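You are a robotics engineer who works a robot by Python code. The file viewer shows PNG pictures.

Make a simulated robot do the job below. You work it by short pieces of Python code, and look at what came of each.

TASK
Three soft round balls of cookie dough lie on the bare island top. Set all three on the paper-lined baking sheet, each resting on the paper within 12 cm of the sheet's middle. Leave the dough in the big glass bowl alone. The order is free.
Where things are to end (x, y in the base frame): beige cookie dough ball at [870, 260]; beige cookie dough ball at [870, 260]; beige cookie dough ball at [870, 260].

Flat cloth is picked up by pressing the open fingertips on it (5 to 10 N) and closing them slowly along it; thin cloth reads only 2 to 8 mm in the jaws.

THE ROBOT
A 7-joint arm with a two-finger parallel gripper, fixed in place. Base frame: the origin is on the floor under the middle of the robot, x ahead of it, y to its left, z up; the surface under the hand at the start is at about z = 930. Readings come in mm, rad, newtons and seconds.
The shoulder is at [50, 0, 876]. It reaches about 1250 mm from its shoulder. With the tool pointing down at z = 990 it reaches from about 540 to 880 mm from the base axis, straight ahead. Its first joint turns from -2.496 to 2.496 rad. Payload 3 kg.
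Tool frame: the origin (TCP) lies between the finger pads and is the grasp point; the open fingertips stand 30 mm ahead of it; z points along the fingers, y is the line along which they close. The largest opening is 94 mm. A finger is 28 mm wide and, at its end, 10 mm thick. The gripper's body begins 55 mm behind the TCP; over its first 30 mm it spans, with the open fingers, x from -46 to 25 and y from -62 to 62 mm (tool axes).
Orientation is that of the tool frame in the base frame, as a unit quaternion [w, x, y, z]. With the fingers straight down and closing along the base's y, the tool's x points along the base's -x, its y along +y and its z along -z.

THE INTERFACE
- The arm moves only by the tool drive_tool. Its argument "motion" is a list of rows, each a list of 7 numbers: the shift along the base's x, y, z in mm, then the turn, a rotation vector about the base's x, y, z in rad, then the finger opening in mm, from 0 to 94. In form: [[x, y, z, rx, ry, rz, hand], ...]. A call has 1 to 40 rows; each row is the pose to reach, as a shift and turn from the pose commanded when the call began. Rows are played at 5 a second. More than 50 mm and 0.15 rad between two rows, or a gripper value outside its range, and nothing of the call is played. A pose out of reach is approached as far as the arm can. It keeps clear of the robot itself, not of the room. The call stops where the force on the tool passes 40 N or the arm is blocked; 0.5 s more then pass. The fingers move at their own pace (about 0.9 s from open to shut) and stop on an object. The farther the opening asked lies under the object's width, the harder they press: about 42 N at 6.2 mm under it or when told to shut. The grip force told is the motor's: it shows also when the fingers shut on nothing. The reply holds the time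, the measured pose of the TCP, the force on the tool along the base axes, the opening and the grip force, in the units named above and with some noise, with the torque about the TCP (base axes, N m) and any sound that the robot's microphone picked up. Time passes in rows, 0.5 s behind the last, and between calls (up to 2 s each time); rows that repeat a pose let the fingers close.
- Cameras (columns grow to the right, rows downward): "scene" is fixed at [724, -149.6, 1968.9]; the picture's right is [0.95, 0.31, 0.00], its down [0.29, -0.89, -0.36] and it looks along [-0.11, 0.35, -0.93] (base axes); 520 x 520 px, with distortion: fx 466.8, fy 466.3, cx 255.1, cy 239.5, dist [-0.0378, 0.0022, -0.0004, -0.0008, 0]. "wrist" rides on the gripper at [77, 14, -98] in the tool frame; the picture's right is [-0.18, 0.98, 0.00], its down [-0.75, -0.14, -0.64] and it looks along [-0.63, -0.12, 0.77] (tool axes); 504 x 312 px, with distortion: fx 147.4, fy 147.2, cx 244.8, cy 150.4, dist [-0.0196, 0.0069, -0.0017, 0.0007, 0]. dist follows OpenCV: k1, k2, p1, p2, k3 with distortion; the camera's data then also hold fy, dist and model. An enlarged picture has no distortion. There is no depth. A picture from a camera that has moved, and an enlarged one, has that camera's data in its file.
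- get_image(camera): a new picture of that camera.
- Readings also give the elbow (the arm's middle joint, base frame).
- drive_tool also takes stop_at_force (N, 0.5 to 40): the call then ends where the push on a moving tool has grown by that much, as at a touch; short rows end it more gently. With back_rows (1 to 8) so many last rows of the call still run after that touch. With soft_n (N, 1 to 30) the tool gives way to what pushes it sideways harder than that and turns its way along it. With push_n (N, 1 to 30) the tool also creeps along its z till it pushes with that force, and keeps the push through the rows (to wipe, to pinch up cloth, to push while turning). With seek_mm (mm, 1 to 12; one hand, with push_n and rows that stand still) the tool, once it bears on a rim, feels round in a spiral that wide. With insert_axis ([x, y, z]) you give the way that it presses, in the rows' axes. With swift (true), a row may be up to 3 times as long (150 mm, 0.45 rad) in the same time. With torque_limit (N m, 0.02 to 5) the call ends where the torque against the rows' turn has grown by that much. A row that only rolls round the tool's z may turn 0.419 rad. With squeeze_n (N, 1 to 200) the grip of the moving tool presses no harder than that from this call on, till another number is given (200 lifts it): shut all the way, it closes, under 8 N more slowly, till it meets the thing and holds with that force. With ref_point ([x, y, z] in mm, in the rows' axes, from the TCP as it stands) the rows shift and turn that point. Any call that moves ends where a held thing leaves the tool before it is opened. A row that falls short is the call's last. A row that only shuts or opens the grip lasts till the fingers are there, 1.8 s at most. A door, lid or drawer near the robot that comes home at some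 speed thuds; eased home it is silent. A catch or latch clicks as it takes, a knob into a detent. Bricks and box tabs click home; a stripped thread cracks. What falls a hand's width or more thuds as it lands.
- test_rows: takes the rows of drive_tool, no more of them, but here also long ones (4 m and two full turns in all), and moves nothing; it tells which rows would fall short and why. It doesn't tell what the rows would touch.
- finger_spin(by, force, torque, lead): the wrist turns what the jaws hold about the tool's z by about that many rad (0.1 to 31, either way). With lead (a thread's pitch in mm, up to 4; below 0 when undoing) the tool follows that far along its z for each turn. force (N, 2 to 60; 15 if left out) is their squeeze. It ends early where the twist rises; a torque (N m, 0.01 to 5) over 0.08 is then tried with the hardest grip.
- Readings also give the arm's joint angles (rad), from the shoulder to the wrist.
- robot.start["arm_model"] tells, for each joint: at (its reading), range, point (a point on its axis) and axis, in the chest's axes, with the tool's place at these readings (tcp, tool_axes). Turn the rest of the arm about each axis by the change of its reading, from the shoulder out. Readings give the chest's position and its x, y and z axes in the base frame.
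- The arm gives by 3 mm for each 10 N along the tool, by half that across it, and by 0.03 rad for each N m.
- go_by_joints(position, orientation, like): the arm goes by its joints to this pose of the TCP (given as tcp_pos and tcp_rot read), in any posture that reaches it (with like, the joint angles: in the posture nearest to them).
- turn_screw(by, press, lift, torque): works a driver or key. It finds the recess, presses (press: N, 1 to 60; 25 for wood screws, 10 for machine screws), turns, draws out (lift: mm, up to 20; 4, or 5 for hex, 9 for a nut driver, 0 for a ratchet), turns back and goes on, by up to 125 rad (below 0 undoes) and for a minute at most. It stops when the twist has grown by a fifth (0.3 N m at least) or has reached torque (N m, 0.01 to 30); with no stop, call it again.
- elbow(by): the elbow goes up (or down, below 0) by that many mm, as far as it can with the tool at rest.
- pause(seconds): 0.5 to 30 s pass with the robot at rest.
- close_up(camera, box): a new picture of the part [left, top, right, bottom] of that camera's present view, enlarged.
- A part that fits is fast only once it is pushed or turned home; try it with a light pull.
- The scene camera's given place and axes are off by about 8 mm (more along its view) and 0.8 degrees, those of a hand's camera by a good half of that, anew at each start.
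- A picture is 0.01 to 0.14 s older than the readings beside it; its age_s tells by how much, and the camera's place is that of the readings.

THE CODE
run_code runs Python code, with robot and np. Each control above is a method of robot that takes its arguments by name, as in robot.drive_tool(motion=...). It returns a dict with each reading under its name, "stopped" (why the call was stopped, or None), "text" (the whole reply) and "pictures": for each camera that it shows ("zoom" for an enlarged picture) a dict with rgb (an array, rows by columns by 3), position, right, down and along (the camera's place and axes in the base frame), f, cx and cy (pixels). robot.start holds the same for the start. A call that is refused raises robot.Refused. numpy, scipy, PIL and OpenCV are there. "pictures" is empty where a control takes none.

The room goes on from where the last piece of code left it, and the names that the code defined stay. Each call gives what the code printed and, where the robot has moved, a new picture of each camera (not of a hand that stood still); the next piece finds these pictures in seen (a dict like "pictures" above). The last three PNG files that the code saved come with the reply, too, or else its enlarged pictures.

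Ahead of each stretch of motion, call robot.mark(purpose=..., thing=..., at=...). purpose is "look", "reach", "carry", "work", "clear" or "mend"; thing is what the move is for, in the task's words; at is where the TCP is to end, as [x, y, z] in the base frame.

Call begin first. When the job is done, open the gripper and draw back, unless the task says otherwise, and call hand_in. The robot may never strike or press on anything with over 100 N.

Request:
begin()

```text
The code runs in /workdir/runs/start0.
t: 0.0
tcp_pos: [548.3, -226.7, 1133.6]
tcp_rot: [0.0, 0.0, 1.0, 0.0]
ft_force: [-0.2, 0.1, 1.5]
ft_torque: [-0.04, -0.02, 0.02]
gripper_width: 94.1
grip_force: 0.0
joint angles: [0.401, 0.099, 0.021, 0.365, -0.042, 0.463, -0.407]
elbow: [317.1, -127.8, 1476.2]
chest position: [0.4, 0.3, 960.4]
chest axes: [[1.0, -0.0002, -0.0001], [0.0002, 1.0, 0.0], [0.0001, 0.0, 1.0]]
at 0 s; pictures: scene, wrist
```

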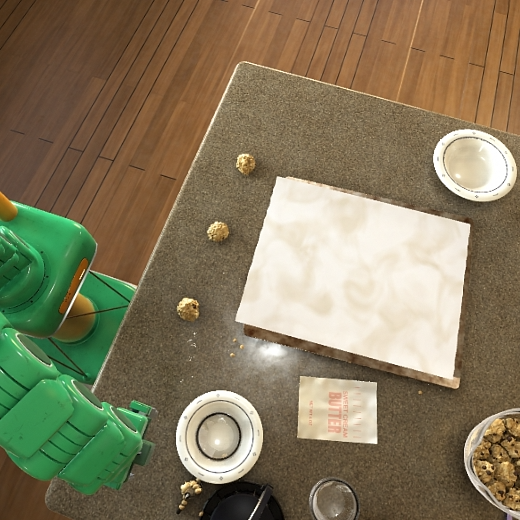

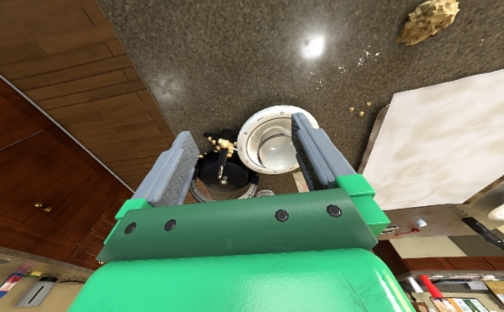

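```python
import numpy as np, cv2
from PIL import Image
S=robot.start
print(S.keys())
for k,p in S['pictures'].items():
    print(k,{a:b for a,b in p.items() if a!='rgb'})
print(S['arm_model'])
z=robot.close_up(camera='scene',box=[160,130,360,330])
print({a:b for a,b in z['pictures']['zoom'].items() if a!='rgb'}, z['pictures']['zoom']['rgb'].shape)
```

```text
dict_keys(['stopped', 'text', 't', 'tcp_pos', 'tcp_rot', 'ft_force', 'ft_torque', 'gripper_width', 'grip_force', 'joint angles', 'elbow', 'chest position', 'chest axes', 'pictures', 'arm_model'])
scene {'position': array([ 724. , -149.6, 1968.9]), 'right': array([0.9506, 0.3104, 0.    ]), 'down': array([ 0.2892, -0.8855, -0.3637]), 'along': array([-0.1129,  0.3458, -0.9315]), 'f': 466.8, 'cx': 255.1, 'cy': 239.5, 'fy': 466.3, 'dist': array([-0.0378,  0.0022, -0.0004, -0.0008,  0.    ]), 'model': 'radial', 'age_s': 0.099}
wrist {'position': array([ 471.6, -213. , 1230.5]), 'right': array([0.1846, 0.9828, 0.0026]), 'down': array([ 0.753 , -0.1431,  0.6422]), 'along': array([ 0.6315, -0.1167, -0.7666]), 'f': 147.4, 'cx': 244.8, 'cy': 150.4, 'fy': 147.2, 'dist': array([-0.0196,  0.0069, -0.0017,  0.0007,  0.    ]), 'model': 'radial', 'age_s': 0.03}
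{'at': [0.40195, 0.09966, 0.02112, 0.36442, -0.04102, 0.46164, -0.40649], 'range': [[-2.46091, 2.46091], [-0.41888, 0.64577], [-0.62832, 0.62832], [-0.29671, 0.64577], [-2.86234, 2.86234], [-0.68068, 0.68068], [-3.00197, 3.00197]], 'point': [[49.9, 0.0, -84.8], [72.3, -9.5, 161.8], [116.0, -30.0, 318.2], [318.9, -128.0, 517.5], [392.7, -159.8, 502.3], [548.5, -226.9, 367.0], [548.5, -226.9, 307.0]], 'axis': [[0.0001, 0.0, -1.0], [1.1734, 2.761, 0.0001], [1.7589, -0.7476, -0.5893], [1.6091, 3.6585, 0.1617], [0.9026, -0.3888, -0.1847], [1.1869, 2.7552, 0.0002], [0.0, 0.0001, -1.0]], 'slides': [False, False, False, False, False, False, False], 'tcp': [548.5, -226.9, 172.0], 'tool_axes': [[-1.0, 0.0002, 0.0], [0.0002, 1.0, 0.0001], [0.0, 0.0001, -1.0]]}
{'position': array([ 724. , -149.6, 1968.9]), 'right': array([0.9506, 0.3104, 0.    ]), 'down': array([ 0.2892, -0.8855, -0.3637]), 'along': array([-0.1129,  0.3458, -0.9315]), 'f': 1208.0, 'cx': 247.1, 'cy': 284.6, 'age_s': 0.099} (520, 520, 3)
at 0 s; pictures: 002_zoom.png
```

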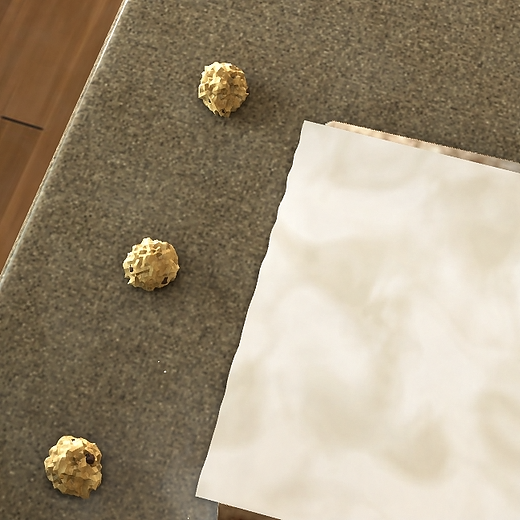

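```python
def ray(p,u,v):
    fy=p.get('fy',p['f'])
    if 'dist' in p:
        K=np.array([[p['f'],0,p['cx']],[0,fy,p['cy']],[0,0,1]])
        x,y=cv2.undistortPoints(np.array([[[u,v]]],float),K,np.array(p['dist'],float))[0,0]
    else:
        x=(u-p['cx'])/p['f'];y=(v-p['cy'])/fy
    d=x*np.array(p['right'])+y*np.array(p['down'])+np.array(p['along'])
    return np.array(p['position']),d/np.linalg.norm(d)
def onz(p,u,v,z):
    o,d=ray(p,u,v); return o+d*(z-o[2])/d[2]
def proj(p,X):
    q=np.array(X,float)-p['position']
    c=np.array([q@p['right'],q@p['down'],q@p['along']])
    K=np.array([[p['f'],0,p['cx']],[0,p.get('fy',p['f']),p['cy']],[0,0,1]])
    return cv2.projectPoints(c[None],np.zeros(3),np.zeros(3),K,np.array(p.get('dist',np.zeros(5)),float))[0][0,0]
def tri(rs):
    A=np.zeros((3,3));b=np.zeros(3)
    for o,d in rs:
        M=np.eye(3)-np.outer(d,d);A+=M;b+=M@o
    X=np.linalg.solve(A,b)
    return X,[np.linalg.norm(np.cross(X-o,d)) for o,d in rs]
np.set_printoptions(precision=1,suppress=True)
sc=S['pictures']['scene'];wr=S['pictures']['wrist']
zs=[]
for (u,v) in [(188,308),(218,231),(246,164)]:
    print(onz(sc,u,v,950))
    zs.append(robot.close_up(camera='scene',box=[u-25,v-25,u+25,v+25])['pictures']['zoom'])
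for (u,v) in [(277,177),(471,224),(453,378),(236,321),(244,335),(459,389)]:
    print(onz(sc,u,v,945))
print(tri([ray(sc,188,308),ray(wr,430,21)]))
Image.fromarray(np.hstack([z['rgb'] for z in zs])).save('balls.png')
zw=robot.close_up(camera='wrist',box=[380,0,480,62])['pictures']['zoom']
Image.fromarray(zw['rgb']).save('w.png')
zt=robot.close_up(camera='scene',box=[220,150,490,420])['pictures']['zoom']
Image.fromarray(zt['rgb']).save('t.png')
```

```text
[509.7  27.1 950. ]
[510.6 222.  950. ]
[515.8 414.7 950. ]
[599.8 406.2 945. ]
[1081.7  429.9  945. ]
[1099.6   59.8  945. ]
[619.9  33.7 945. ]
[646.5   9.9 945. ]
[1115.7   41.2  945. ]
(array([512.7,  23.8, 976.4]), [np.float64(2.7364515582090196), np.float64(2.7364515582090663)])
at 0 s; pictures: balls.png, w.png, t.png
```

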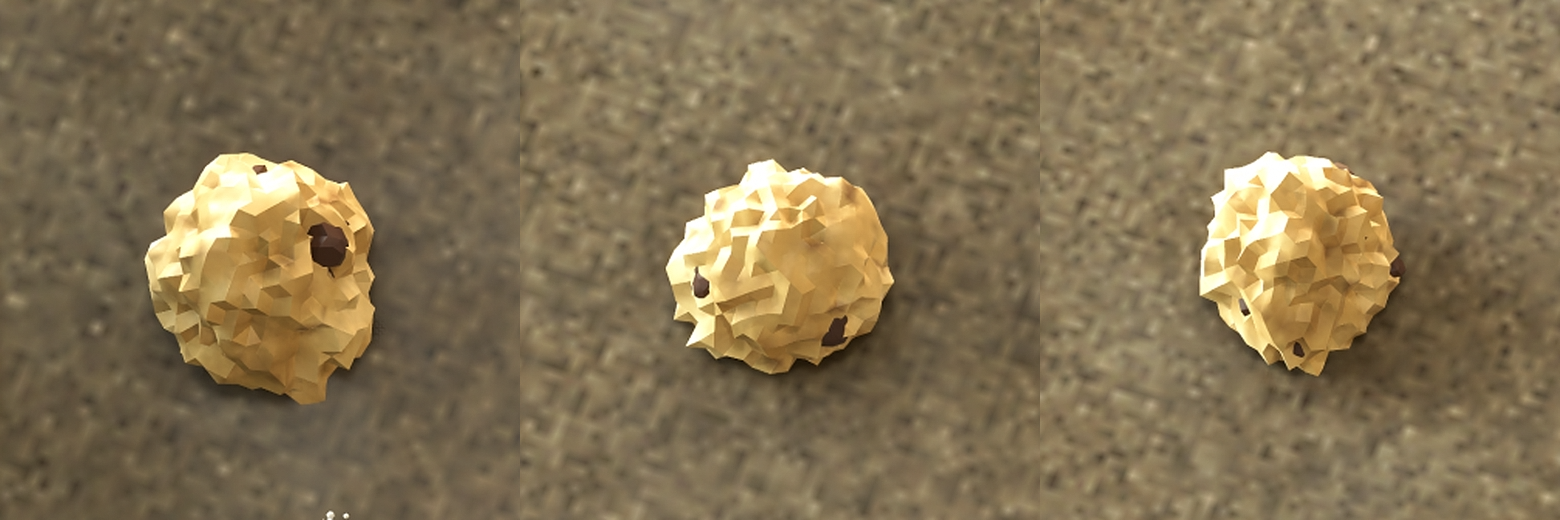

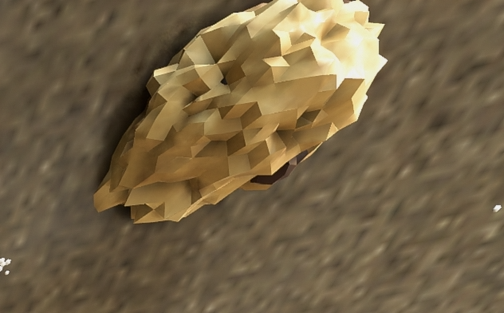

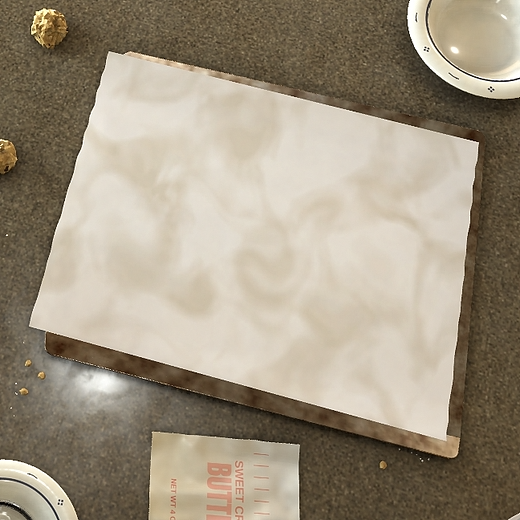

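```python
from scipy.spatial.transform import Rotation as Rot, Slerp
za=robot.close_up(camera='scene',box=[170,290,270,390])['pictures']['zoom']
zb=robot.close_up(camera='wrist',box=[300,30,430,130])['pictures']['zoom']
Image.fromarray(za['rgb']).save('a.png');Image.fromarray(zb['rgb']).save('b.png')
p0=np.array(S['tcp_pos'])
def test(P,rv=(0,0,0)):
    r=robot.test_rows(motion=[list(map(float,np.array(P)-p0))+list(map(float,rv))+[80]])
    print(P,rv,r['text'])
for P in [(510,45,964),(510,45,1050),(510,240,964),(515,435,964),(870,260,975),(820,200,975),(810,290,975),(810,290,1050)]:
    test(P)
test((510,45,964),(0,.15,0))
test((870,260,975),(0.06,-.2,0))
test((900,280,975),(0.09,-.3,0))
```

```text
(510, 45, 964) (0, 0, 0) every row is in reach
(510, 45, 1050) (0, 0, 0) every row is in reach
(510, 240, 964) (0, 0, 0) every row is in reach
(515, 435, 964) (0, 0, 0) every row is in reach
(870, 260, 975) (0, 0, 0) would fall short: row 1 (row 1: joint 6 at its end (1 is at the shoulder); short by 16.0 mm and 0.0 rad; no clear posture reaches the last pose from here; it does with the tool turned by [0.262, 0.0, 0.0] rad about the base axes)
(820, 200, 975) (0, 0, 0) every row is in reach
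(810, 290, 975) (0, 0, 0) every row is in reach
(810, 290, 1050) (0, 0, 0) every row is in reach
(510, 45, 964) (0, 0.15, 0) every row is in reach
(870, 260, 975) (0.06, -0.2, 0) every row is in reach
(900, 280, 975) (0.09, -0.3, 0) every row is in reach
at 0 s; pictures: scene, wrist, a.png, b.png
```

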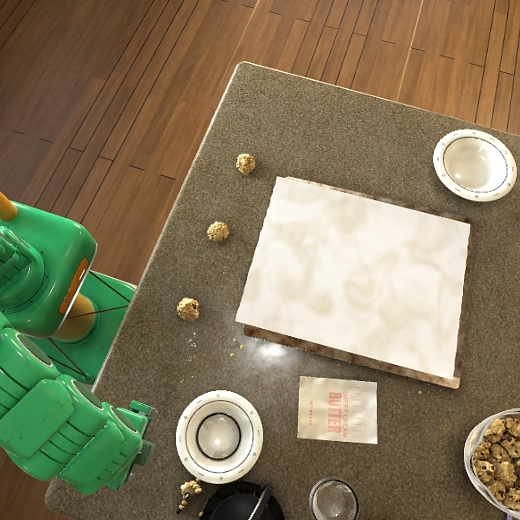

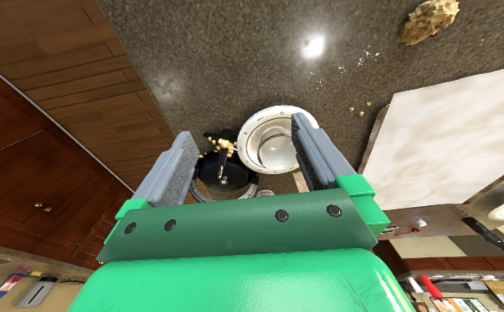

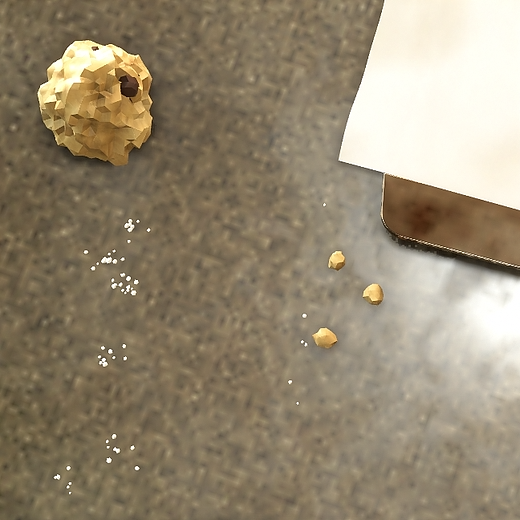

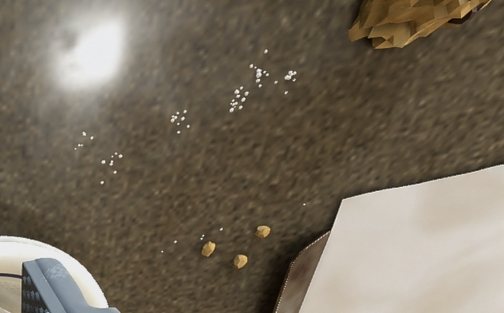

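```python
prs=[((337,260),(263,232),933),((373,294),(240,261),933),((324,338),(208,249),933),((137,468),(102,182),930),((86,252),(266,51),930),((149,230),(286,93),930),((324,204),(304,204),930),((339,161),(342,199),945)]
for a,b,z in prs:
    print(onz(za,*a,z),onz(zb,*b,z),tri([ray(za,*a),ray(zb,*b)]))
```

```text
[630.   -5.4 933. ] [641.3  21.3 933. ] (array([628.7,  -5.3, 960.9]), [np.float64(5.487417589550186), np.float64(5.487417589550141)])
[649.2 -14.1 933. ] [661.2  12.7 933. ] (array([647.2, -13.1, 960.3]), [np.float64(5.995189341731974), np.float64(5.995189341732064)])
[635.4 -37.8 933. ] [647.4 -12.  933. ] (array([634. , -36.3, 961.4]), [np.float64(5.973570714973759), np.float64(5.973570714973624)])
[ 578.7 -111.4  930. ] [588.4 -88.8 930. ] (array([ 579.4, -107.4,  961.8]), [np.float64(6.37795107849674), np.float64(6.377951078496749)])
[526.6 -35.1 930. ] [533.9 -10.2 930. ] (array([529.7, -36.5, 964.7]), [np.float64(4.070688161617347), np.float64(4.070688161617319)])
[548.9 -17.9 930. ] [557.1   7.9 930. ] (array([550.9, -19.5, 962.9]), [np.float64(4.325070015668966), np.float64(4.325070015668821)])
[616.7  15.9 930. ] [627.5  43.5 930. ] (array([615.8,  14.8, 958.7]), [np.float64(5.0895746905761285), np.float64(5.089574690575904)])
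[618.3  32.9 945. ] [620.7  52.6 945. ] (array([615.8,  33.5, 960.9]), [np.float64(5.293918201005343), np.float64(5.293918201005411)])
at 0 s; pictures: none, as the robot has not moved
```

```python
from scipy.interpolate import splprep, splev
cmd={'p':np.array(S['tcp_pos'],float),'r':Rot.identity(),'g':94.}
def show(r):
    print({k:r[k] for k in ['stopped','t','tcp_pos','tcp_rot','ft_force','gripper_width','grip_force'] if k in r})
def curve(pts,blend=40):
    pts=[np.array(p,float) for p in pts]; out=[pts[0]]
    for i in range(1,len(pts)-1):
        a,b,c=pts[i-1],pts[i],pts[i+1]
        la,lc=np.linalg.norm(a-b),np.linalg.norm(c-b)
        s=b+(a-b)/la*min(blend,la*(0.75 if i==1 else .5)); e=b+(c-b)/lc*min(blend,lc*(0.75 if i==len(pts)-2 else .5))
        for t in np.linspace(0,1,20): out.append((1-t)**2*s+2*t*(1-t)*b+t*t*e)
    out.append(pts[-1]); return np.array(out)
def plan(wps,rv=None,g=None,step=40,blend=60,gspan=(0,1)):
    C=curve([cmd['p']]+list(wps),blend)
    L=np.r_[0,np.cumsum(np.linalg.norm(np.diff(C,axis=0),axis=1))]
    R1=cmd['r'] if rv is None else Rot.from_rotvec(rv)
    dr=(R1*cmd['r'].inv()).as_rotvec()
    g=cmd['g'] if g is None else g
    n=3
    while True:
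        k=np.arange(n); w=np.minimum(1,np.minimum(k+.6,n-k-.4)/3.)
        s=np.cumsum(w)/w.sum()
        if w.max()/w.sum()*L[-1]<=step and w.max()/w.sum()*np.linalg.norm(dr)<=.12: break
        n+=1
    rows=[]
    for t in s:
        P=np.array([np.interp(t*L[-1],L,C[:,j]) for j in range(3)])
        tg=np.clip((t-gspan[0])/(gspan[1]-gspan[0]),0,1)
        rows.append([float(x) for x in list(P-cmd['p'])+list(dr*t)+[cmd['g']+(g-cmd['g'])*tg]])
    return rows,C[-1],R1,g
def go(wps,rv=None,g=None,step=40,blend=60,gspan=(0,1),**kw):
    rows,P,R1,g=plan(wps,rv,g,step,blend,gspan)
    t=robot.test_rows(motion=rows)['text']
    if 'every row' not in t: raise RuntimeError(t)
    r=robot.drive_tool(motion=rows,**kw); show(r)
    cmd.update(p=P if not r['stopped'] else np.array(r['tcp_pos'],float),r=R1,g=g)
    return r
robot.mark(purpose='reach',thing='first cookie dough ball',at=[516,46,966])
r1=go([(520,10,1085),(516,46,1030)],g=80)
w1=robot.get_image(camera='wrist')['pictures']['wrist']
u,v=proj(w1,(516,46,952));print(u,v)
z1=robot.close_up(camera='wrist',box=[int(u-63),int(v-39),int(u+63),int(v+39)])['pictures']['zoom']
```

```text
{'stopped': None, 't': 2.8, 'tcp_pos': [516.9, 45.9, 1029.8], 'tcp_rot': [-0.002, 0.001, 1.0, 0.001], 'ft_force': [0.4, -0.1, 0.1], 'gripper_width': 81.1, 'grip_force': 0.0}
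244.42764555044872 107.68089716593974
at 3 s; pictures: scene, wrist, 025_zoom.png
```

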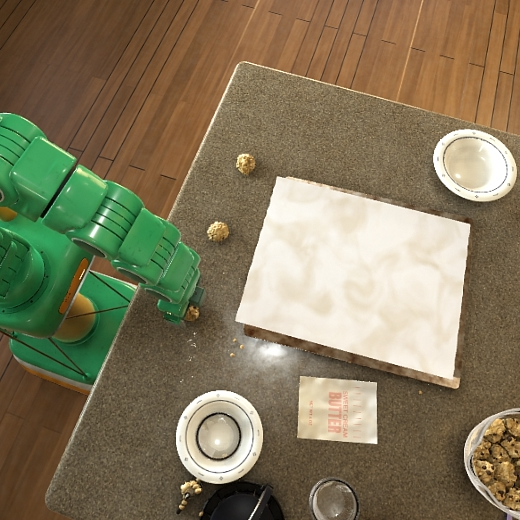

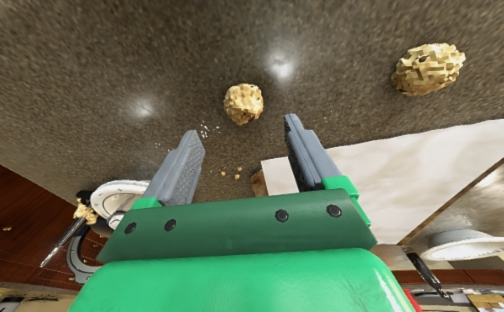

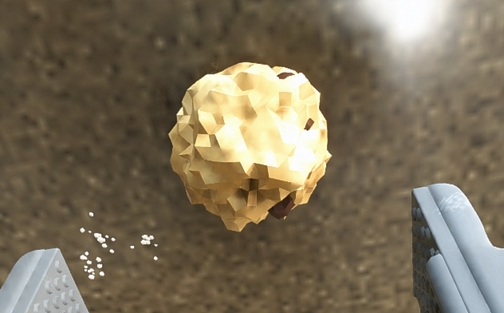

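```python
print('ball1',onz(z1,249,144,952),tri([ray(z1,249,144),ray(wr,429,22)]))
print('ball2',onz(w1,427,70,952))
for a,b in [((266,51),(91,214)),((286,93),(156,258))]:
    print(tri([ray(zb,*a),ray(z1,*b)]))
zc=robot.close_up(camera='wrist',box=[190,135,316,213])['pictures']['zoom']
zd=robot.close_up(camera='wrist',box=[366,30,492,108])['pictures']['zoom']
```

```text
ball1 [510.7  45.5 952. ] (array([512.8,  46. , 952.7]), [np.float64(2.26538665841325), np.float64(2.265386658413276)])
ball2 [511.1 246.5 952. ]
(array([531.4, -16.4, 938.7]), [np.float64(0.6371836595889199), np.float64(0.6371836595888423)])
(array([553.9,   1.1, 938.7]), [np.float64(0.7095239429225194), np.float64(0.7095239429224228)])
at 3 s; pictures: 027_zoom.png, 028_zoom.png
```

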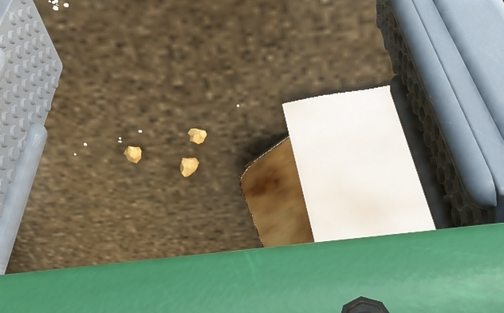

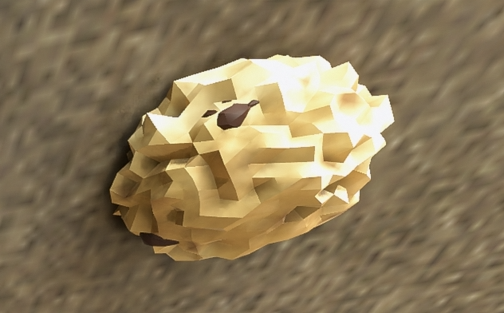

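```python
from scipy.optimize import least_squares
obs={
'c1':[(za,337,260),(zb,263,232),(zc,197,135)],
'c2':[(za,373,294),(zb,240,261),(zc,189,166)],
'c3':[(za,324,338),(zb,208,249),(zc,133.5,154)],
's1':[(za,86,252),(zb,266,51),(z1,91,214)],
's2':[(za,149,230),(zb,286,93),(z1,156,258)],
's3':[(za,324,204),(zb,304,204),(zc,238,105)],
's4':[(za,304.5,315.5),(zb,221,229),(zc,140,131)],
's5':[(za,290,381.5),(zb,175,242),(zc,85,144)],
's6':[(za,137,468),(zb,102,182)],
'paper':[(za,339,161),(zb,342,199),(zc,282.5,103)],
'b1':[(zs[0],262,276),(z1,249,144),(wr,429,22)],
'b2':[(zs[1],260,267),(zd,243,160)],
}
def adj(p,e):
    M=np.array([p['right'],p['down'],p['along']]).T
    M2=M@Rot.from_rotvec(e[3:]).as_matrix()
    q=dict(p);q.update(position=p['position']+M@e[:3],right=M2[:,0],down=M2[:,1],along=M2[:,2]);return q
def issc(p): return p['position'][2]>1900
def ba(obs,extra=None):
    names=list(obs)
    X0=[tri([ray(*o) for o in obs[n]])[0] for n in names]
    def res(x):
        es,ew,zt=x[:6],x[6:12],x[12];R=[]
        R+=list(es/np.array([6,6,10,.01,.01,.01]))+list(ew/np.array([3,3,5,.006,.006,.006]))+[(zt-930)/8]
        for i,n in enumerate(names):
            X=x[13+3*i:16+3*i]
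            for p,u,v in obs[n]:
                o,d=ray(adj(p,es if issc(p) else ew),u,v)
                R+=list(np.cross(X-o,d)/(1.5 if n[0]=='b' else .7))
            if n[0]=='s':R.append((X[2]-zt-.5)/.5)
        return np.array(R)
    s=least_squares(res,np.r_[np.zeros(12),930,np.ravel(X0)],x_scale='jac')
    sd=np.sqrt(np.diag(np.linalg.inv(s.jac.T@s.jac)))
    print('cost',s.cost,'top',s.x[12],sd[12],s.x[:3],np.degrees(s.x[3:6]),s.x[6:9],np.degrees(s.x[9:12]))
    for i,n in enumerate(names):print(n,s.x[13+3*i:16+3*i],sd[13+3*i:16+3*i])
    return s.x[:6],s.x[6:12],s.x[12]
es,ew,ztop=ba(obs)
print('b3',onz(adj(zs[2],es),258,258,ztop+22))
for (u,v) in [(277,177),(471,224),(453,378),(236,321),(243,335),(459,389),(476,218),(287,176)]:
    print(onz(adj(sc,es),u,v,950))
```

```text
cost 6.242709083034329 top 934.8502234684128 3.6388237251621542 [ 3.1 -4.5 -8.6] [ 0.8  0.3 -0.4] [-1.  -1.4  3.2] [ 0.3  0.  -0.2]
c1 [634.4  13.  937.6] [3.9 3.2 3.8]
c2 [653.8   4.5 938.1] [3.9 3.2 3.8]
c3 [640.3 -19.5 938.4] [3.9 3.2 3.7]
s1 [530.7 -17.5 935.3] [3.8 3.1 3.6]
s2 [553.   -0.1 935.3] [3.8 3.1 3.7]
s3 [620.9  34.3 935.3] [3.9 3.2 3.7]
s4 [628.8 -13.1 935.4] [3.9 3.2 3.7]
s5 [632.4 -40.9 935.5] [3.9 3.2 3.7]
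s6 [583.6 -93.9 935.4] [3.9 3.2 3.7]
paper [620.8  53.9 937.8] [3.9 3.2 3.8]
b1 [512.5  44.1 948.5] [3.9 3.2 4.2]
b2 [510.9 244.  947.1] [4.  4.1 5. ]
b3 [515.8 438.  956.9]
[601.2 430.5 950. ]
[1089.7  457.9  950. ]
[1107.5   81.3  950. ]
[623.9  52.3 950. ]
[648.7  27.7 950. ]
[1123.8   62.6  950. ]
[1099.3  478.2  950. ]
[624.2 441.3 950. ]
at 3 s; pictures: none, as the robot has not moved
```

```python
robot.mark(purpose='reach',thing='first cookie dough ball',at=[512,45,968])
r=go([(512,45,968)],step=22)
w2=robot.get_image(camera='wrist')['pictures']['wrist']
z2=robot.close_up(camera='wrist',box=[150,90,340,208])['pictures']['zoom']
```

```text
{'stopped': None, 't': 4.2, 'tcp_pos': [511.8, 45.7, 967.6], 'tcp_rot': [-0.002, 0.001, 1.0, 0.002], 'ft_force': [0.4, -0.9, 0.0], 'gripper_width': 81.1, 'grip_force': 0.1}
at 4 s; pictures: scene, wrist, 032_zoom.png
```

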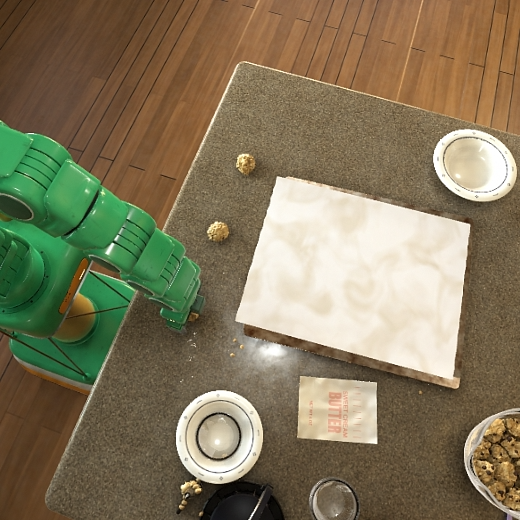

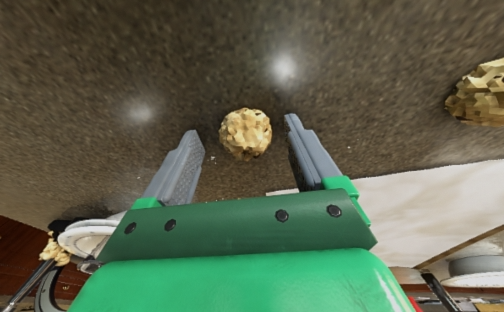

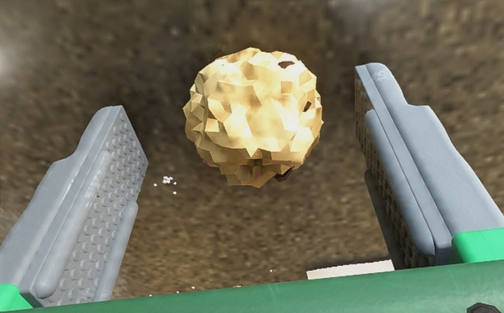

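```python
obs['s2'].append((z2,174.5,192));obs['paper'].append((z2,307,271.5));obs['b1'].append((z2,254,116));obs['s3'].append((z2,271,271))
es,ew,ztop=ba(obs)
q=adj(z2,ew)
for (u,v),y in [((122,106),45.7-40.5),((149,164),45.7-40.5),((355,67),45.7+40.5),((355,128),45.7+40.5)]:
    for c in (z2,q):
        o,d=ray(c,u,v);print(o+d*(y-o[1])/d[1],end=' ')
    print()
```

```text
cost 8.31239438589787 top 935.2367412277079 3.6240116812146286 [ 3.2 -4.7 -8.1] [ 0.8  0.3 -0.5] [-1.1 -1.4  3.6] [ 0.3  0.2 -0.2]
c1 [634.3  13.6 937.9] [3.8 3.1 3.7]
c2 [653.7   5.2 938.4] [3.8 3.1 3.8]
c3 [640.3 -18.8 938.6] [3.8 3.1 3.7]
s1 [530.7 -17.  935.6] [3.8 3.1 3.6]
s2 [553.    0.4 935.7] [3.8 3.1 3.6]
s3 [620.9  34.8 935.9] [3.8 3.1 3.6]
s4 [628.7 -12.4 935.7] [3.8 3.1 3.6]
s5 [632.4 -40.2 935.8] [3.8 3.1 3.6]
s6 [583.7 -93.3 935.7] [3.8 3.1 3.6]
paper [620.7  54.4 938.8] [3.8 3.1 3.7]
b1 [512.3  44.8 948. ] [3.8 3.1 4. ]
b2 [510.8 244.3 947.5] [4. 4. 5.]
[493.9   5.2 959.4] [493.7   5.2 957.4] 
[518.9   5.2 959.6] [518.4   5.2 957.3] 
[511.6  86.2 927. ] [514.1  86.2 918.9] 
[543.4  86.2 924.2] [546.2  86.2 916.7]
at 4 s; pictures: none, as the robot has not moved
```

```python
def rect(p,X,half=40,n=480):
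    a=np.array(X,float)-p['position'];D=np.linalg.norm(a);a/=D
    r=np.cross(a,[0,0,1]);r/=np.linalg.norm(r);d=np.cross(a,r)
    g=np.linspace(-half,half,n);U,V=np.meshgrid(g,g)
    Q=a*D+U[...,None]*r+V[...,None]*d
    mx=(p['f']*(Q@p['right'])/(Q@p['along'])+p['cx']).astype('f4');my=(p['f']*(Q@p['down'])/(Q@p['along'])+p['cy']).astype('f4')
    print('elev',np.degrees(np.arcsin(-a[2])),D)
    return cv2.remap(p['rgb'],mx,my,cv2.INTER_CUBIC)
ze=robot.close_up(camera='wrist',box=[378,50,504,128])['pictures']['zoom']
zf=robot.close_up(camera='wrist',box=[180,95,310,175])['pictures']['zoom']
Image.fromarray(np.vstack([np.hstack([rect(zw,(512,46,952)),rect(z1,(512,46,952)),rect(zf,(512,46,952))]),np.hstack([rect(zd,(511,246,952)),rect(ze,(511,246,952)),rect(zs[1],(510.6,222,950))])])).save('r.png')
Image.fromarray(cv2.resize(zf['rgb'],None,fx=2,fy=2,interpolation=cv2.INTER_CUBIC)).save('f.png')
```

```text
elev 46.73414410715994 382.45968414984605
elev 67.45877105201299 189.79997365647864
elev 56.278464641221426 138.26344419259922
elev 41.466493962789464 264.7308633310442
elev 29.696305811844265 232.13440072509718
elev 67.18996215266023 1105.3430824861573
at 4 s; pictures: r.png, f.png
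```

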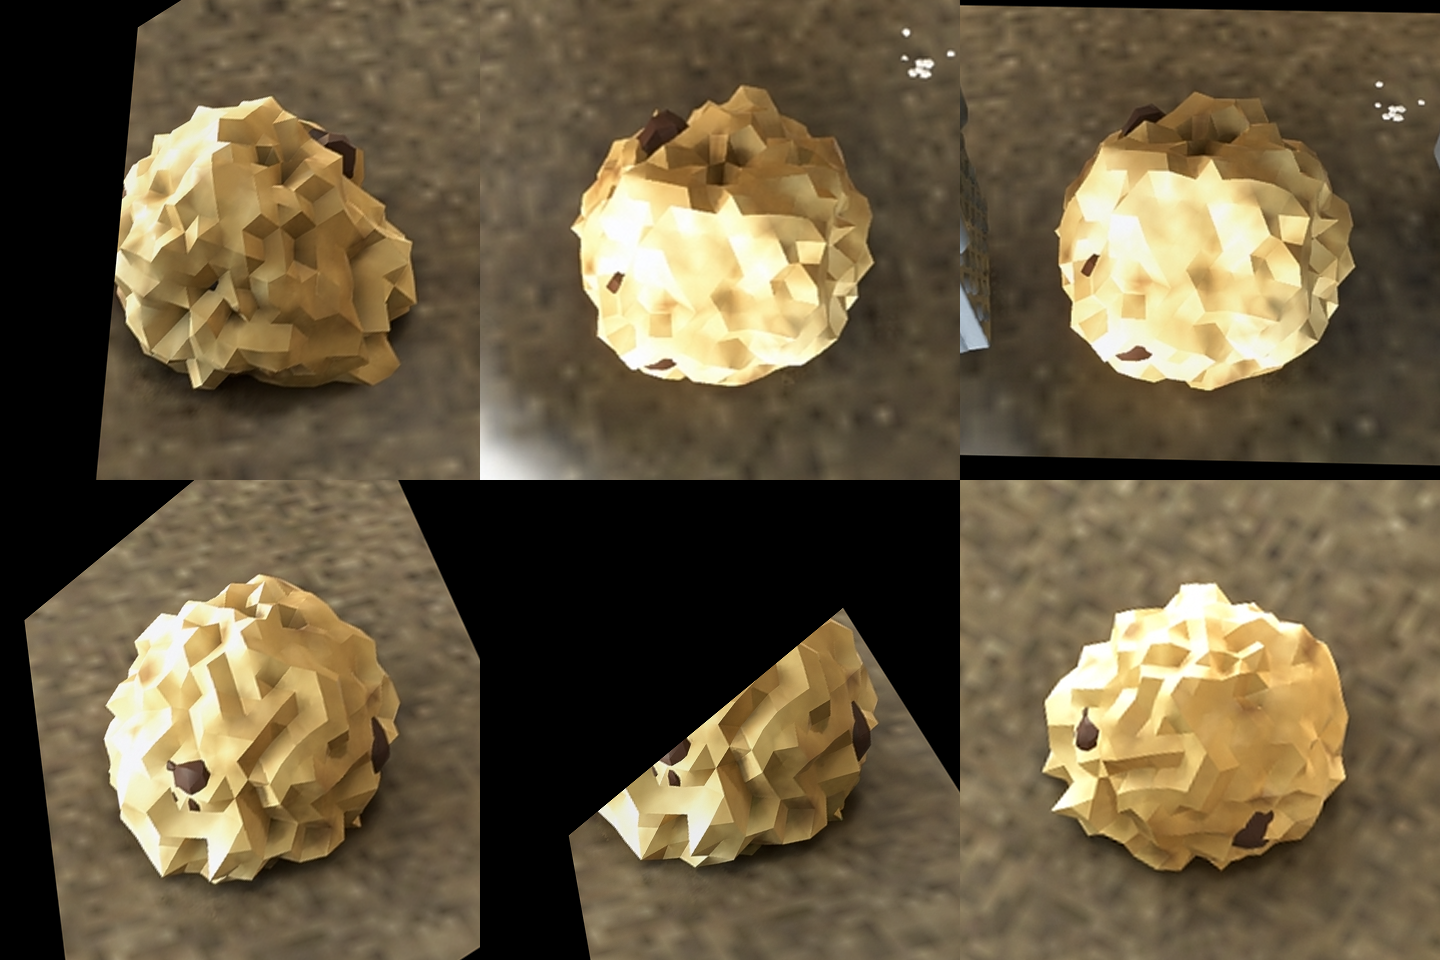

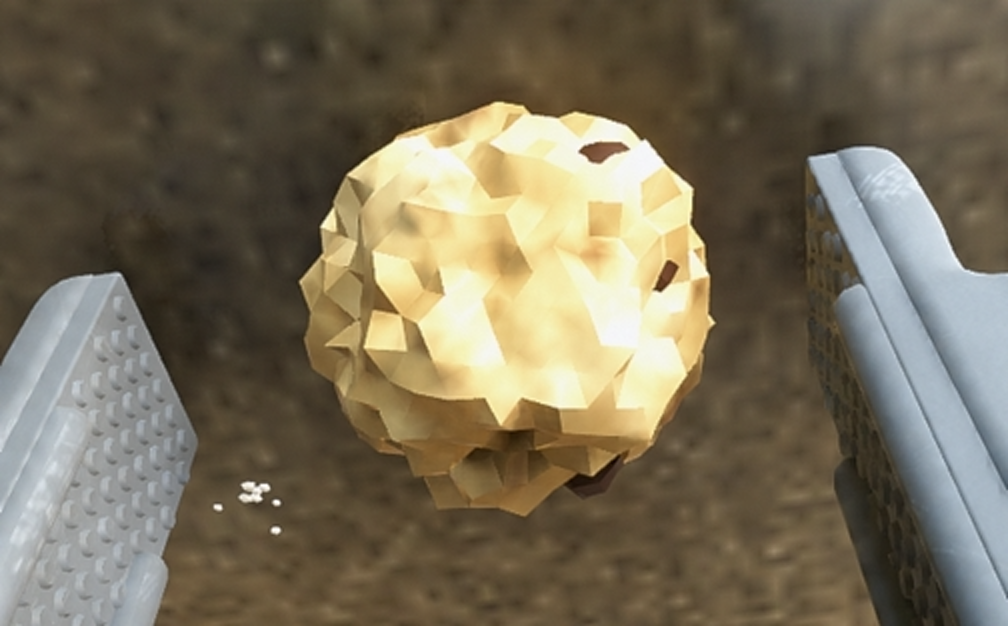

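```python
robot.mark(purpose='reach',thing='first cookie dough ball',at=[512,48,964])
r=robot.drive_tool(motion=[[0,2,-2.5,0,0,0,74],[0,3,-4,0,0,0,66]]+[[0,3,-4,0,0,0,0]],squeeze_n=5)
print(r['text'])
cmd.update(p=np.array([512,48,964.]),g=0.)
z3=robot.close_up(camera='wrist',box=[150,90,340,208])['pictures']['zoom']
```

```text
t: 7.6
tcp_pos: [512.1, 48.1, 963.5]
tcp_rot: [0.0, 0.001, 1.0, 0.0]
ft_force: [-0.4, 0.3, 0.1]
ft_torque: [-0.01, -0.01, 0.0]
gripper_width: 36.9
grip_force: 2.9
joint angles: [-0.059, 0.084, -0.096, 0.529, 0.264, 0.262, -0.079]
elbow: [342.8, 61.5, 1414.3]
joints allow a turn about the tool's z of: [3.491, -3.84]
chest position: [0.4, 0.3, 960.4]
chest axes: [[1.0, -0.0002, -0.0001], [0.0002, 1.0, 0.0], [0.0001, 0.0, 1.0]]
at 8 s; pictures: scene, wrist, 037_zoom.png
```

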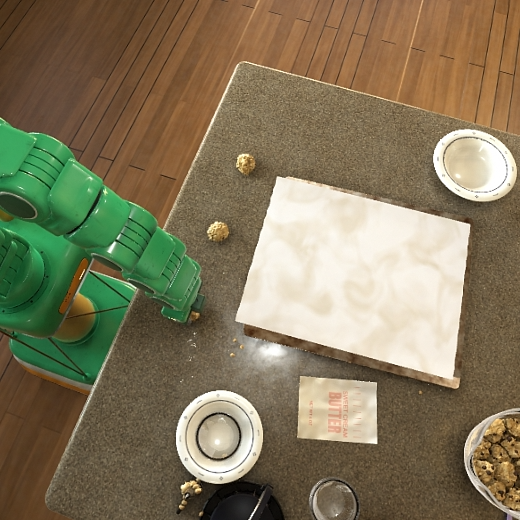

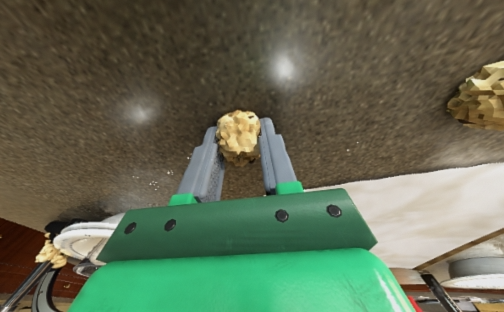

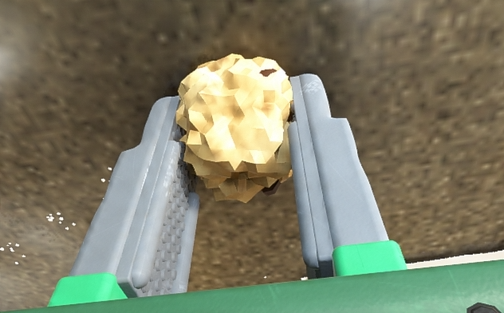

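```python
r=robot.get_image(camera='wrist');print(r['text'], r.keys())
rows,_,_,_=plan([(512,48,1030),(850,200,1030),(850,200,992)],step=40)
print(len(rows),robot.test_rows(motion=rows)['text'])
z3=robot.close_up(camera='wrist',box=[150,90,340,208])['pictures']['zoom']
```

```text
taken dict_keys(['stopped', 'text', 'taken', 'pictures'])
14 every row is in reach
at 8 s; pictures: scene, wrist, 041_zoom.png
```

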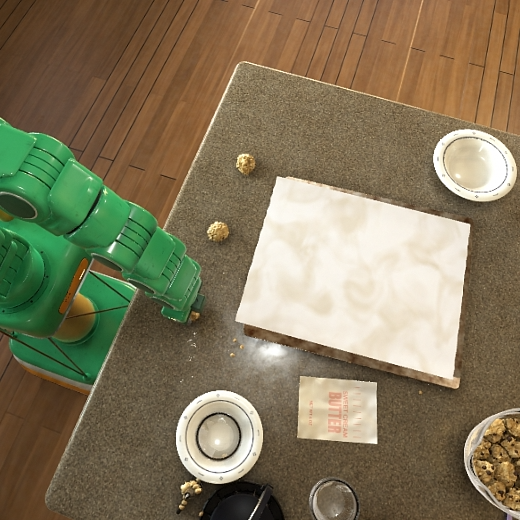

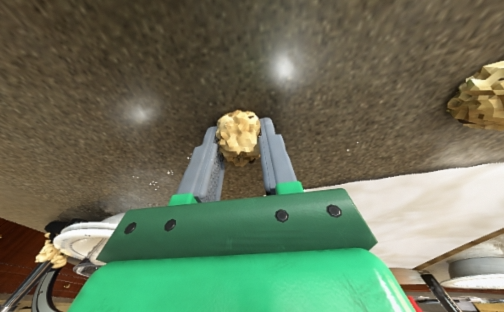

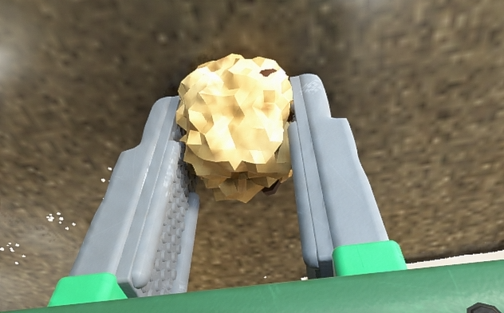

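```python
print(tri([ray(adj(za,es),385,174),ray(adj(zb,ew),330,231),ray(adj(zc,ew),288,136)]),ztop)
robot.mark(purpose='carry',thing='first cookie dough ball',at=[850,200,968])
r=go([(512,48,1020),(850,200,1020),(850,200,979)],step=38,blend=50,squeeze_n=2.5)
z4=robot.close_up(camera='wrist',box=[150,90,340,208])['pictures']['zoom']
```

```text
(array([641.4,  55.1, 939.1]), [np.float64(0.5032436193096277), np.float64(0.561714810560857), np.float64(0.6063596097809616)]) 935.2367412277079
{'stopped': None, 't': 11.1, 'tcp_pos': [853.0, 199.9, 978.3], 'tcp_rot': [0.0, 0.001, 1.0, 0.0], 'ft_force': [-0.6, 0.1, -1.2], 'gripper_width': 36.8, 'grip_force': 1.7}
at 11 s; pictures: scene, wrist, 045_zoom.png
```

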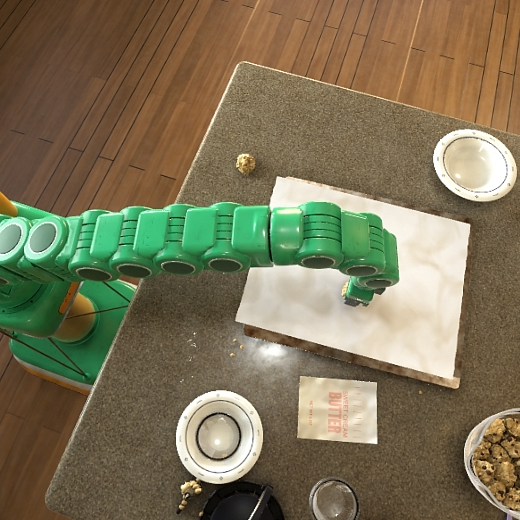

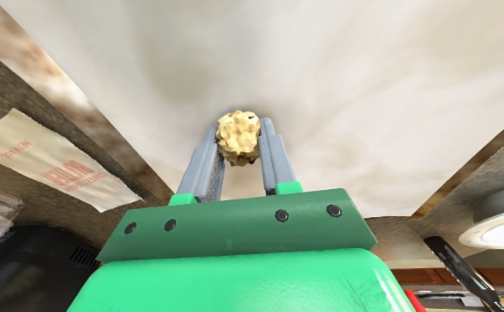

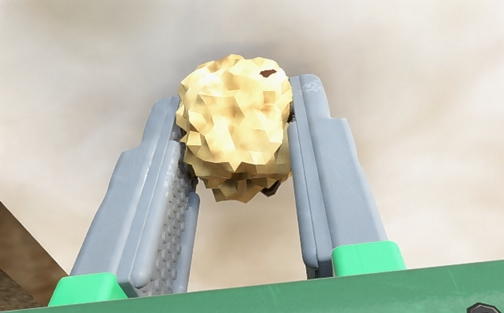

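```python
robot.mark(purpose='carry',thing='first cookie dough ball',at=[850,200,967.5])
r=go([(850,200,967.5)],step=5,stop_at_force=3)
z4=robot.close_up(camera='wrist',box=[150,90,340,208])['pictures']['zoom']
z5=robot.close_up(camera='scene',box=[315,255,395,335])['pictures']['zoom']
```

```text
{'stopped': None, 't': 12.2, 'tcp_pos': [850.3, 199.8, 965.2], 'tcp_rot': [0.0, 0.001, 1.0, 0.0], 'ft_force': [0.5, -0.6, 2.4], 'gripper_width': 36.8, 'grip_force': 2.3}
at 12 s; pictures: scene, wrist, 049_zoom.png, 050_zoom.png
```

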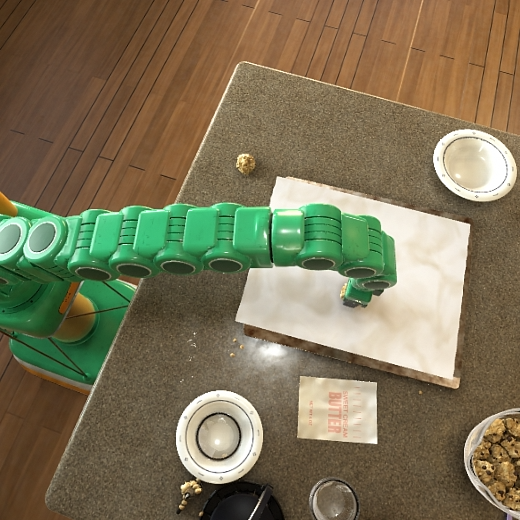

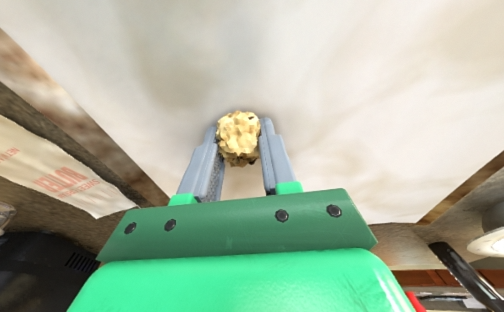

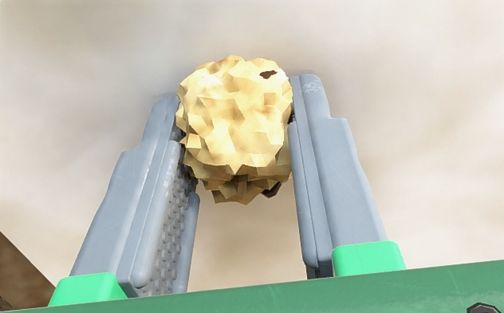

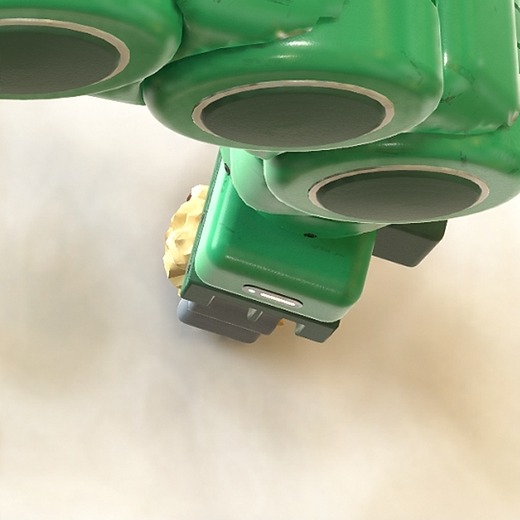

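```python
robot.mark(purpose='clear',thing='first cookie dough ball',at=[850,200,967.5])
r=robot.drive_tool(motion=[[0,0,0,0,0,0,72]]);show(r);cmd['g']=72.
assert r['gripper_width']>62
robot.mark(purpose='reach',thing='second cookie dough ball',at=[511,249,964])
r=go([(850,200,1035),(511,249,1035),(511,249,1003)],step=44,blend=40)
w5=robot.get_image(camera='wrist')['pictures']['wrist']
z5=robot.close_up(camera='wrist',box=[150,60,340,178])['pictures']['zoom']
z6=robot.close_up(camera='scene',box=[310,260,390,340])['pictures']['zoom']
```

```text
{'stopped': None, 't': 12.9, 'tcp_pos': [850.8, 200.0, 964.8], 'tcp_rot': [0.0, 0.001, 1.0, 0.0], 'ft_force': [0.3, 0.1, 0.2], 'gripper_width': 71.8, 'grip_force': 0.1}
{'stopped': None, 't': 16.1, 'tcp_pos': [510.9, 248.9, 1001.3], 'tcp_rot': [0.0, 0.002, 1.0, 0.0], 'ft_force': [0.0, 0.1, 0.3], 'gripper_width': 71.8, 'grip_force': 0.0}
at 16 s; pictures: scene, wrist, 056_zoom.png, 057_zoom.png
```

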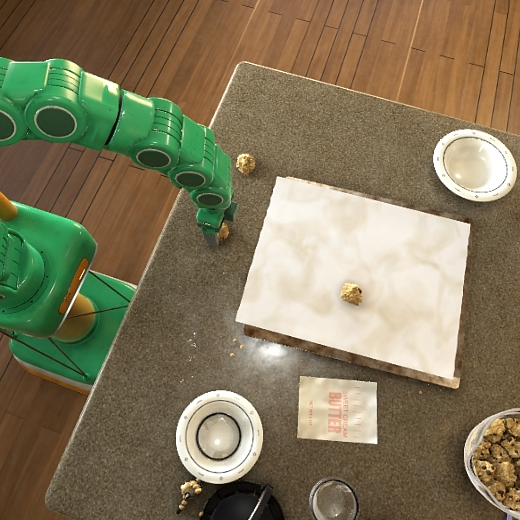

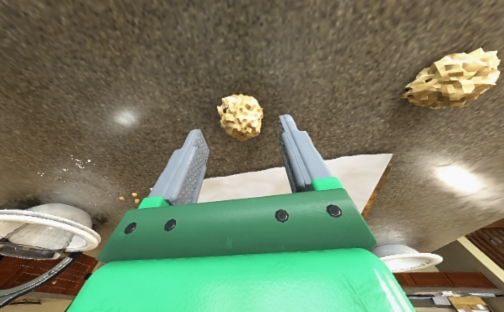

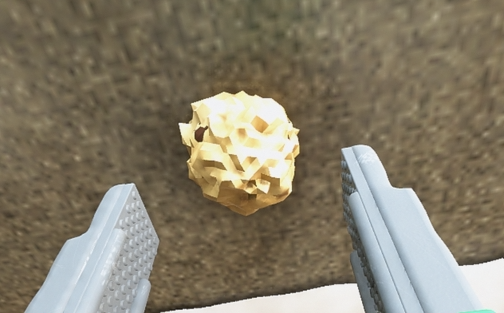

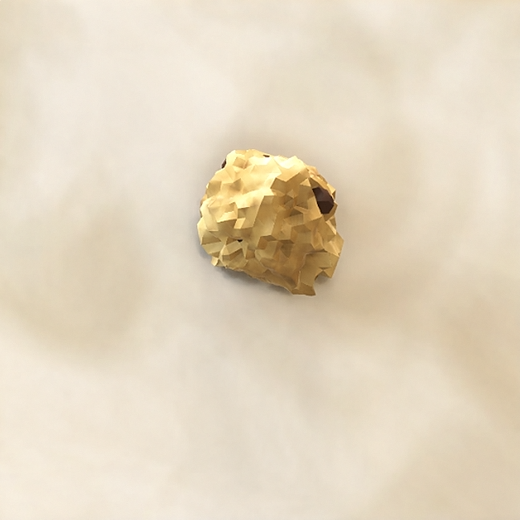

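```python
b2=onz(z5,241,151,952);print(b2,'b3',onz(w5,450,80,952))
P=np.array([b2[0]+.5,b2[1]+3,964.5]);print(P)
assert np.linalg.norm(P[:2]-[511,249])<6
robot.mark(purpose='reach',thing='second cookie dough ball',at=[float(x) for x in P])
rows,P,_,_=plan([P],step=16)
rows.append(rows[-1][:6]+[0])
r=robot.drive_tool(motion=rows,squeeze_n=2);show(r);cmd.update(p=P,g=0.)
z7=robot.close_up(camera='wrist',box=[150,90,340,208])['pictures']['zoom']
```

```text
[507.6 244.8 952. ] b3 [507.4 444.2 952. ]
[508.1 247.8 964.5]
{'stopped': None, 't': 19.7, 'tcp_pos': [507.7, 248.0, 963.6], 'tcp_rot': [-0.001, 0.001, 1.0, -0.001], 'ft_force': [0.4, -0.3, -0.2], 'gripper_width': 37.6, 'grip_force': 2.5}
at 20 s; pictures: scene, wrist, 060_zoom.png
```

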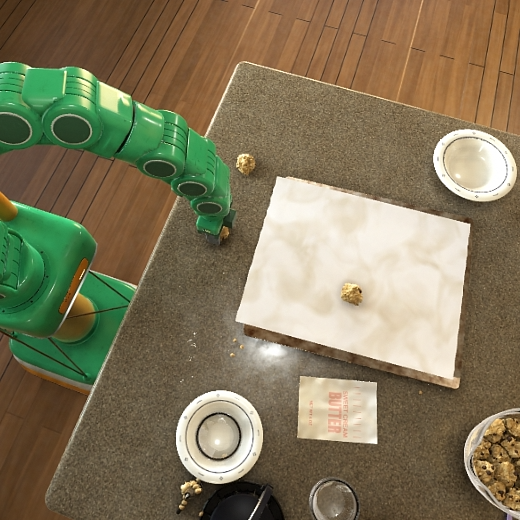

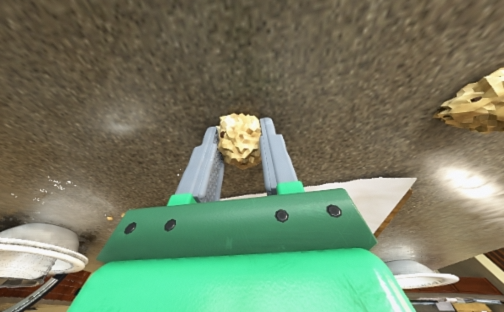

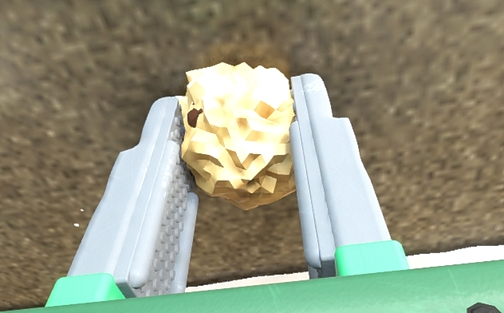

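```python
robot.mark(purpose='carry',thing='second cookie dough ball',at=[818,288,968.5])
r=go([(cmd['p'][0],cmd['p'][1],1018),(818,288,1018),(818,288,977)],step=38,blend=50)
if not r['stopped'] and r['gripper_width']>30:
    r=go([(818,288,968.5)],step=5,stop_at_force=3)
z8=robot.close_up(camera='wrist',box=[150,90,340,208])['pictures']['zoom']
```

```text
{'stopped': None, 't': 22.7, 'tcp_pos': [817.6, 289.2, 975.8], 'tcp_rot': [-0.001, 0.0, 1.0, -0.001], 'ft_force': [-0.1, -0.1, -1.0], 'gripper_width': 37.6, 'grip_force': 2.0}
{'stopped': None, 't': 23.6, 'tcp_pos': [818.0, 289.7, 968.0], 'tcp_rot': [0.0, 0.0, 1.0, -0.001], 'ft_force': [0.3, -0.7, 0.3], 'gripper_width': 37.6, 'grip_force': 2.0}
at 24 s; pictures: scene, wrist, 066_zoom.png
```

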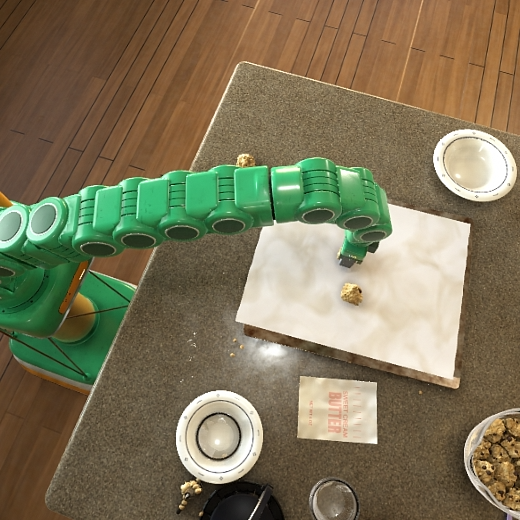

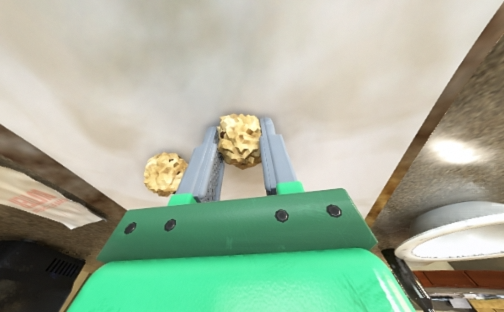

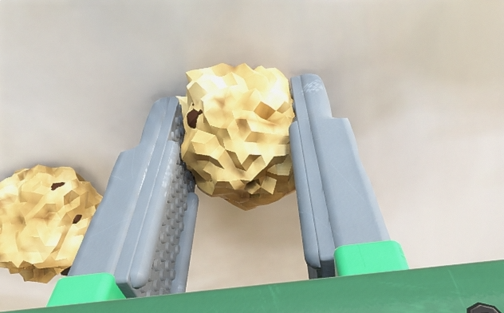

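```python
for a in (-.15,-.2,-.25):
    rows=[list(map(float,np.array(P)-cmd['p']))+[0,a,0,72] for P in [(505,447,1030),(505,447,966),(505,447,1030),(905,285,1030),(905,285,969),(895,285,1060)]]
    print(a,robot.test_rows(motion=rows)['text'])
def sph(p,pts):
    D=np.array([ray(p,*q)[1] for q in pts]);n=np.linalg.lstsq(D,np.ones(len(D)),rcond=None)[0];n/=np.linalg.norm(n)
    o=p['position'];return o+n*(952-o[2])/n[2]
print(sph(w5,[(404,96),(415,75),(440,58),(470,51),(497,53),(500,70),(488,92),(462,106),(430,108)]))
print([onz(adj(z,es),*uv,948) for z,uv in zip(zs,[(262,276),(260,267),(260,260)])])
```

```text
-0.15 would fall short: row 4, 5, 6 (row 4: joint 6 at its end (1 is at the shoulder); short by 40.0 mm and 0.0 rad; no clear posture reaches the last pose from here; it does with the tool turned by [0.175, -0.192, 0.035] rad about the base axes)
-0.2 would fall short: row 4, 5, 6 (row 4: the arm can't take that pose from this posture; short by 24.0 mm and 0.0 rad; no clear posture reaches the last pose from here; it does with the tool turned by [0.262, 0.0, 0.052] rad about the base axes)
-0.25 would fall short: row 4, 6 (row 4: the arm can't take that pose from this posture; short by 8.0 mm and 0.0 rad; no clear posture reaches the last pose from here; it does with the tool turned by [0.262, 0.0, 0.07] rad about the base axes)
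[509.8 442.1 952. ]
[array([513.1,  43.5, 948. ]), array([511.2, 243.8, 948. ]), array([514.1, 443.2, 948. ])]
at 24 s; pictures: scene, wrist
```

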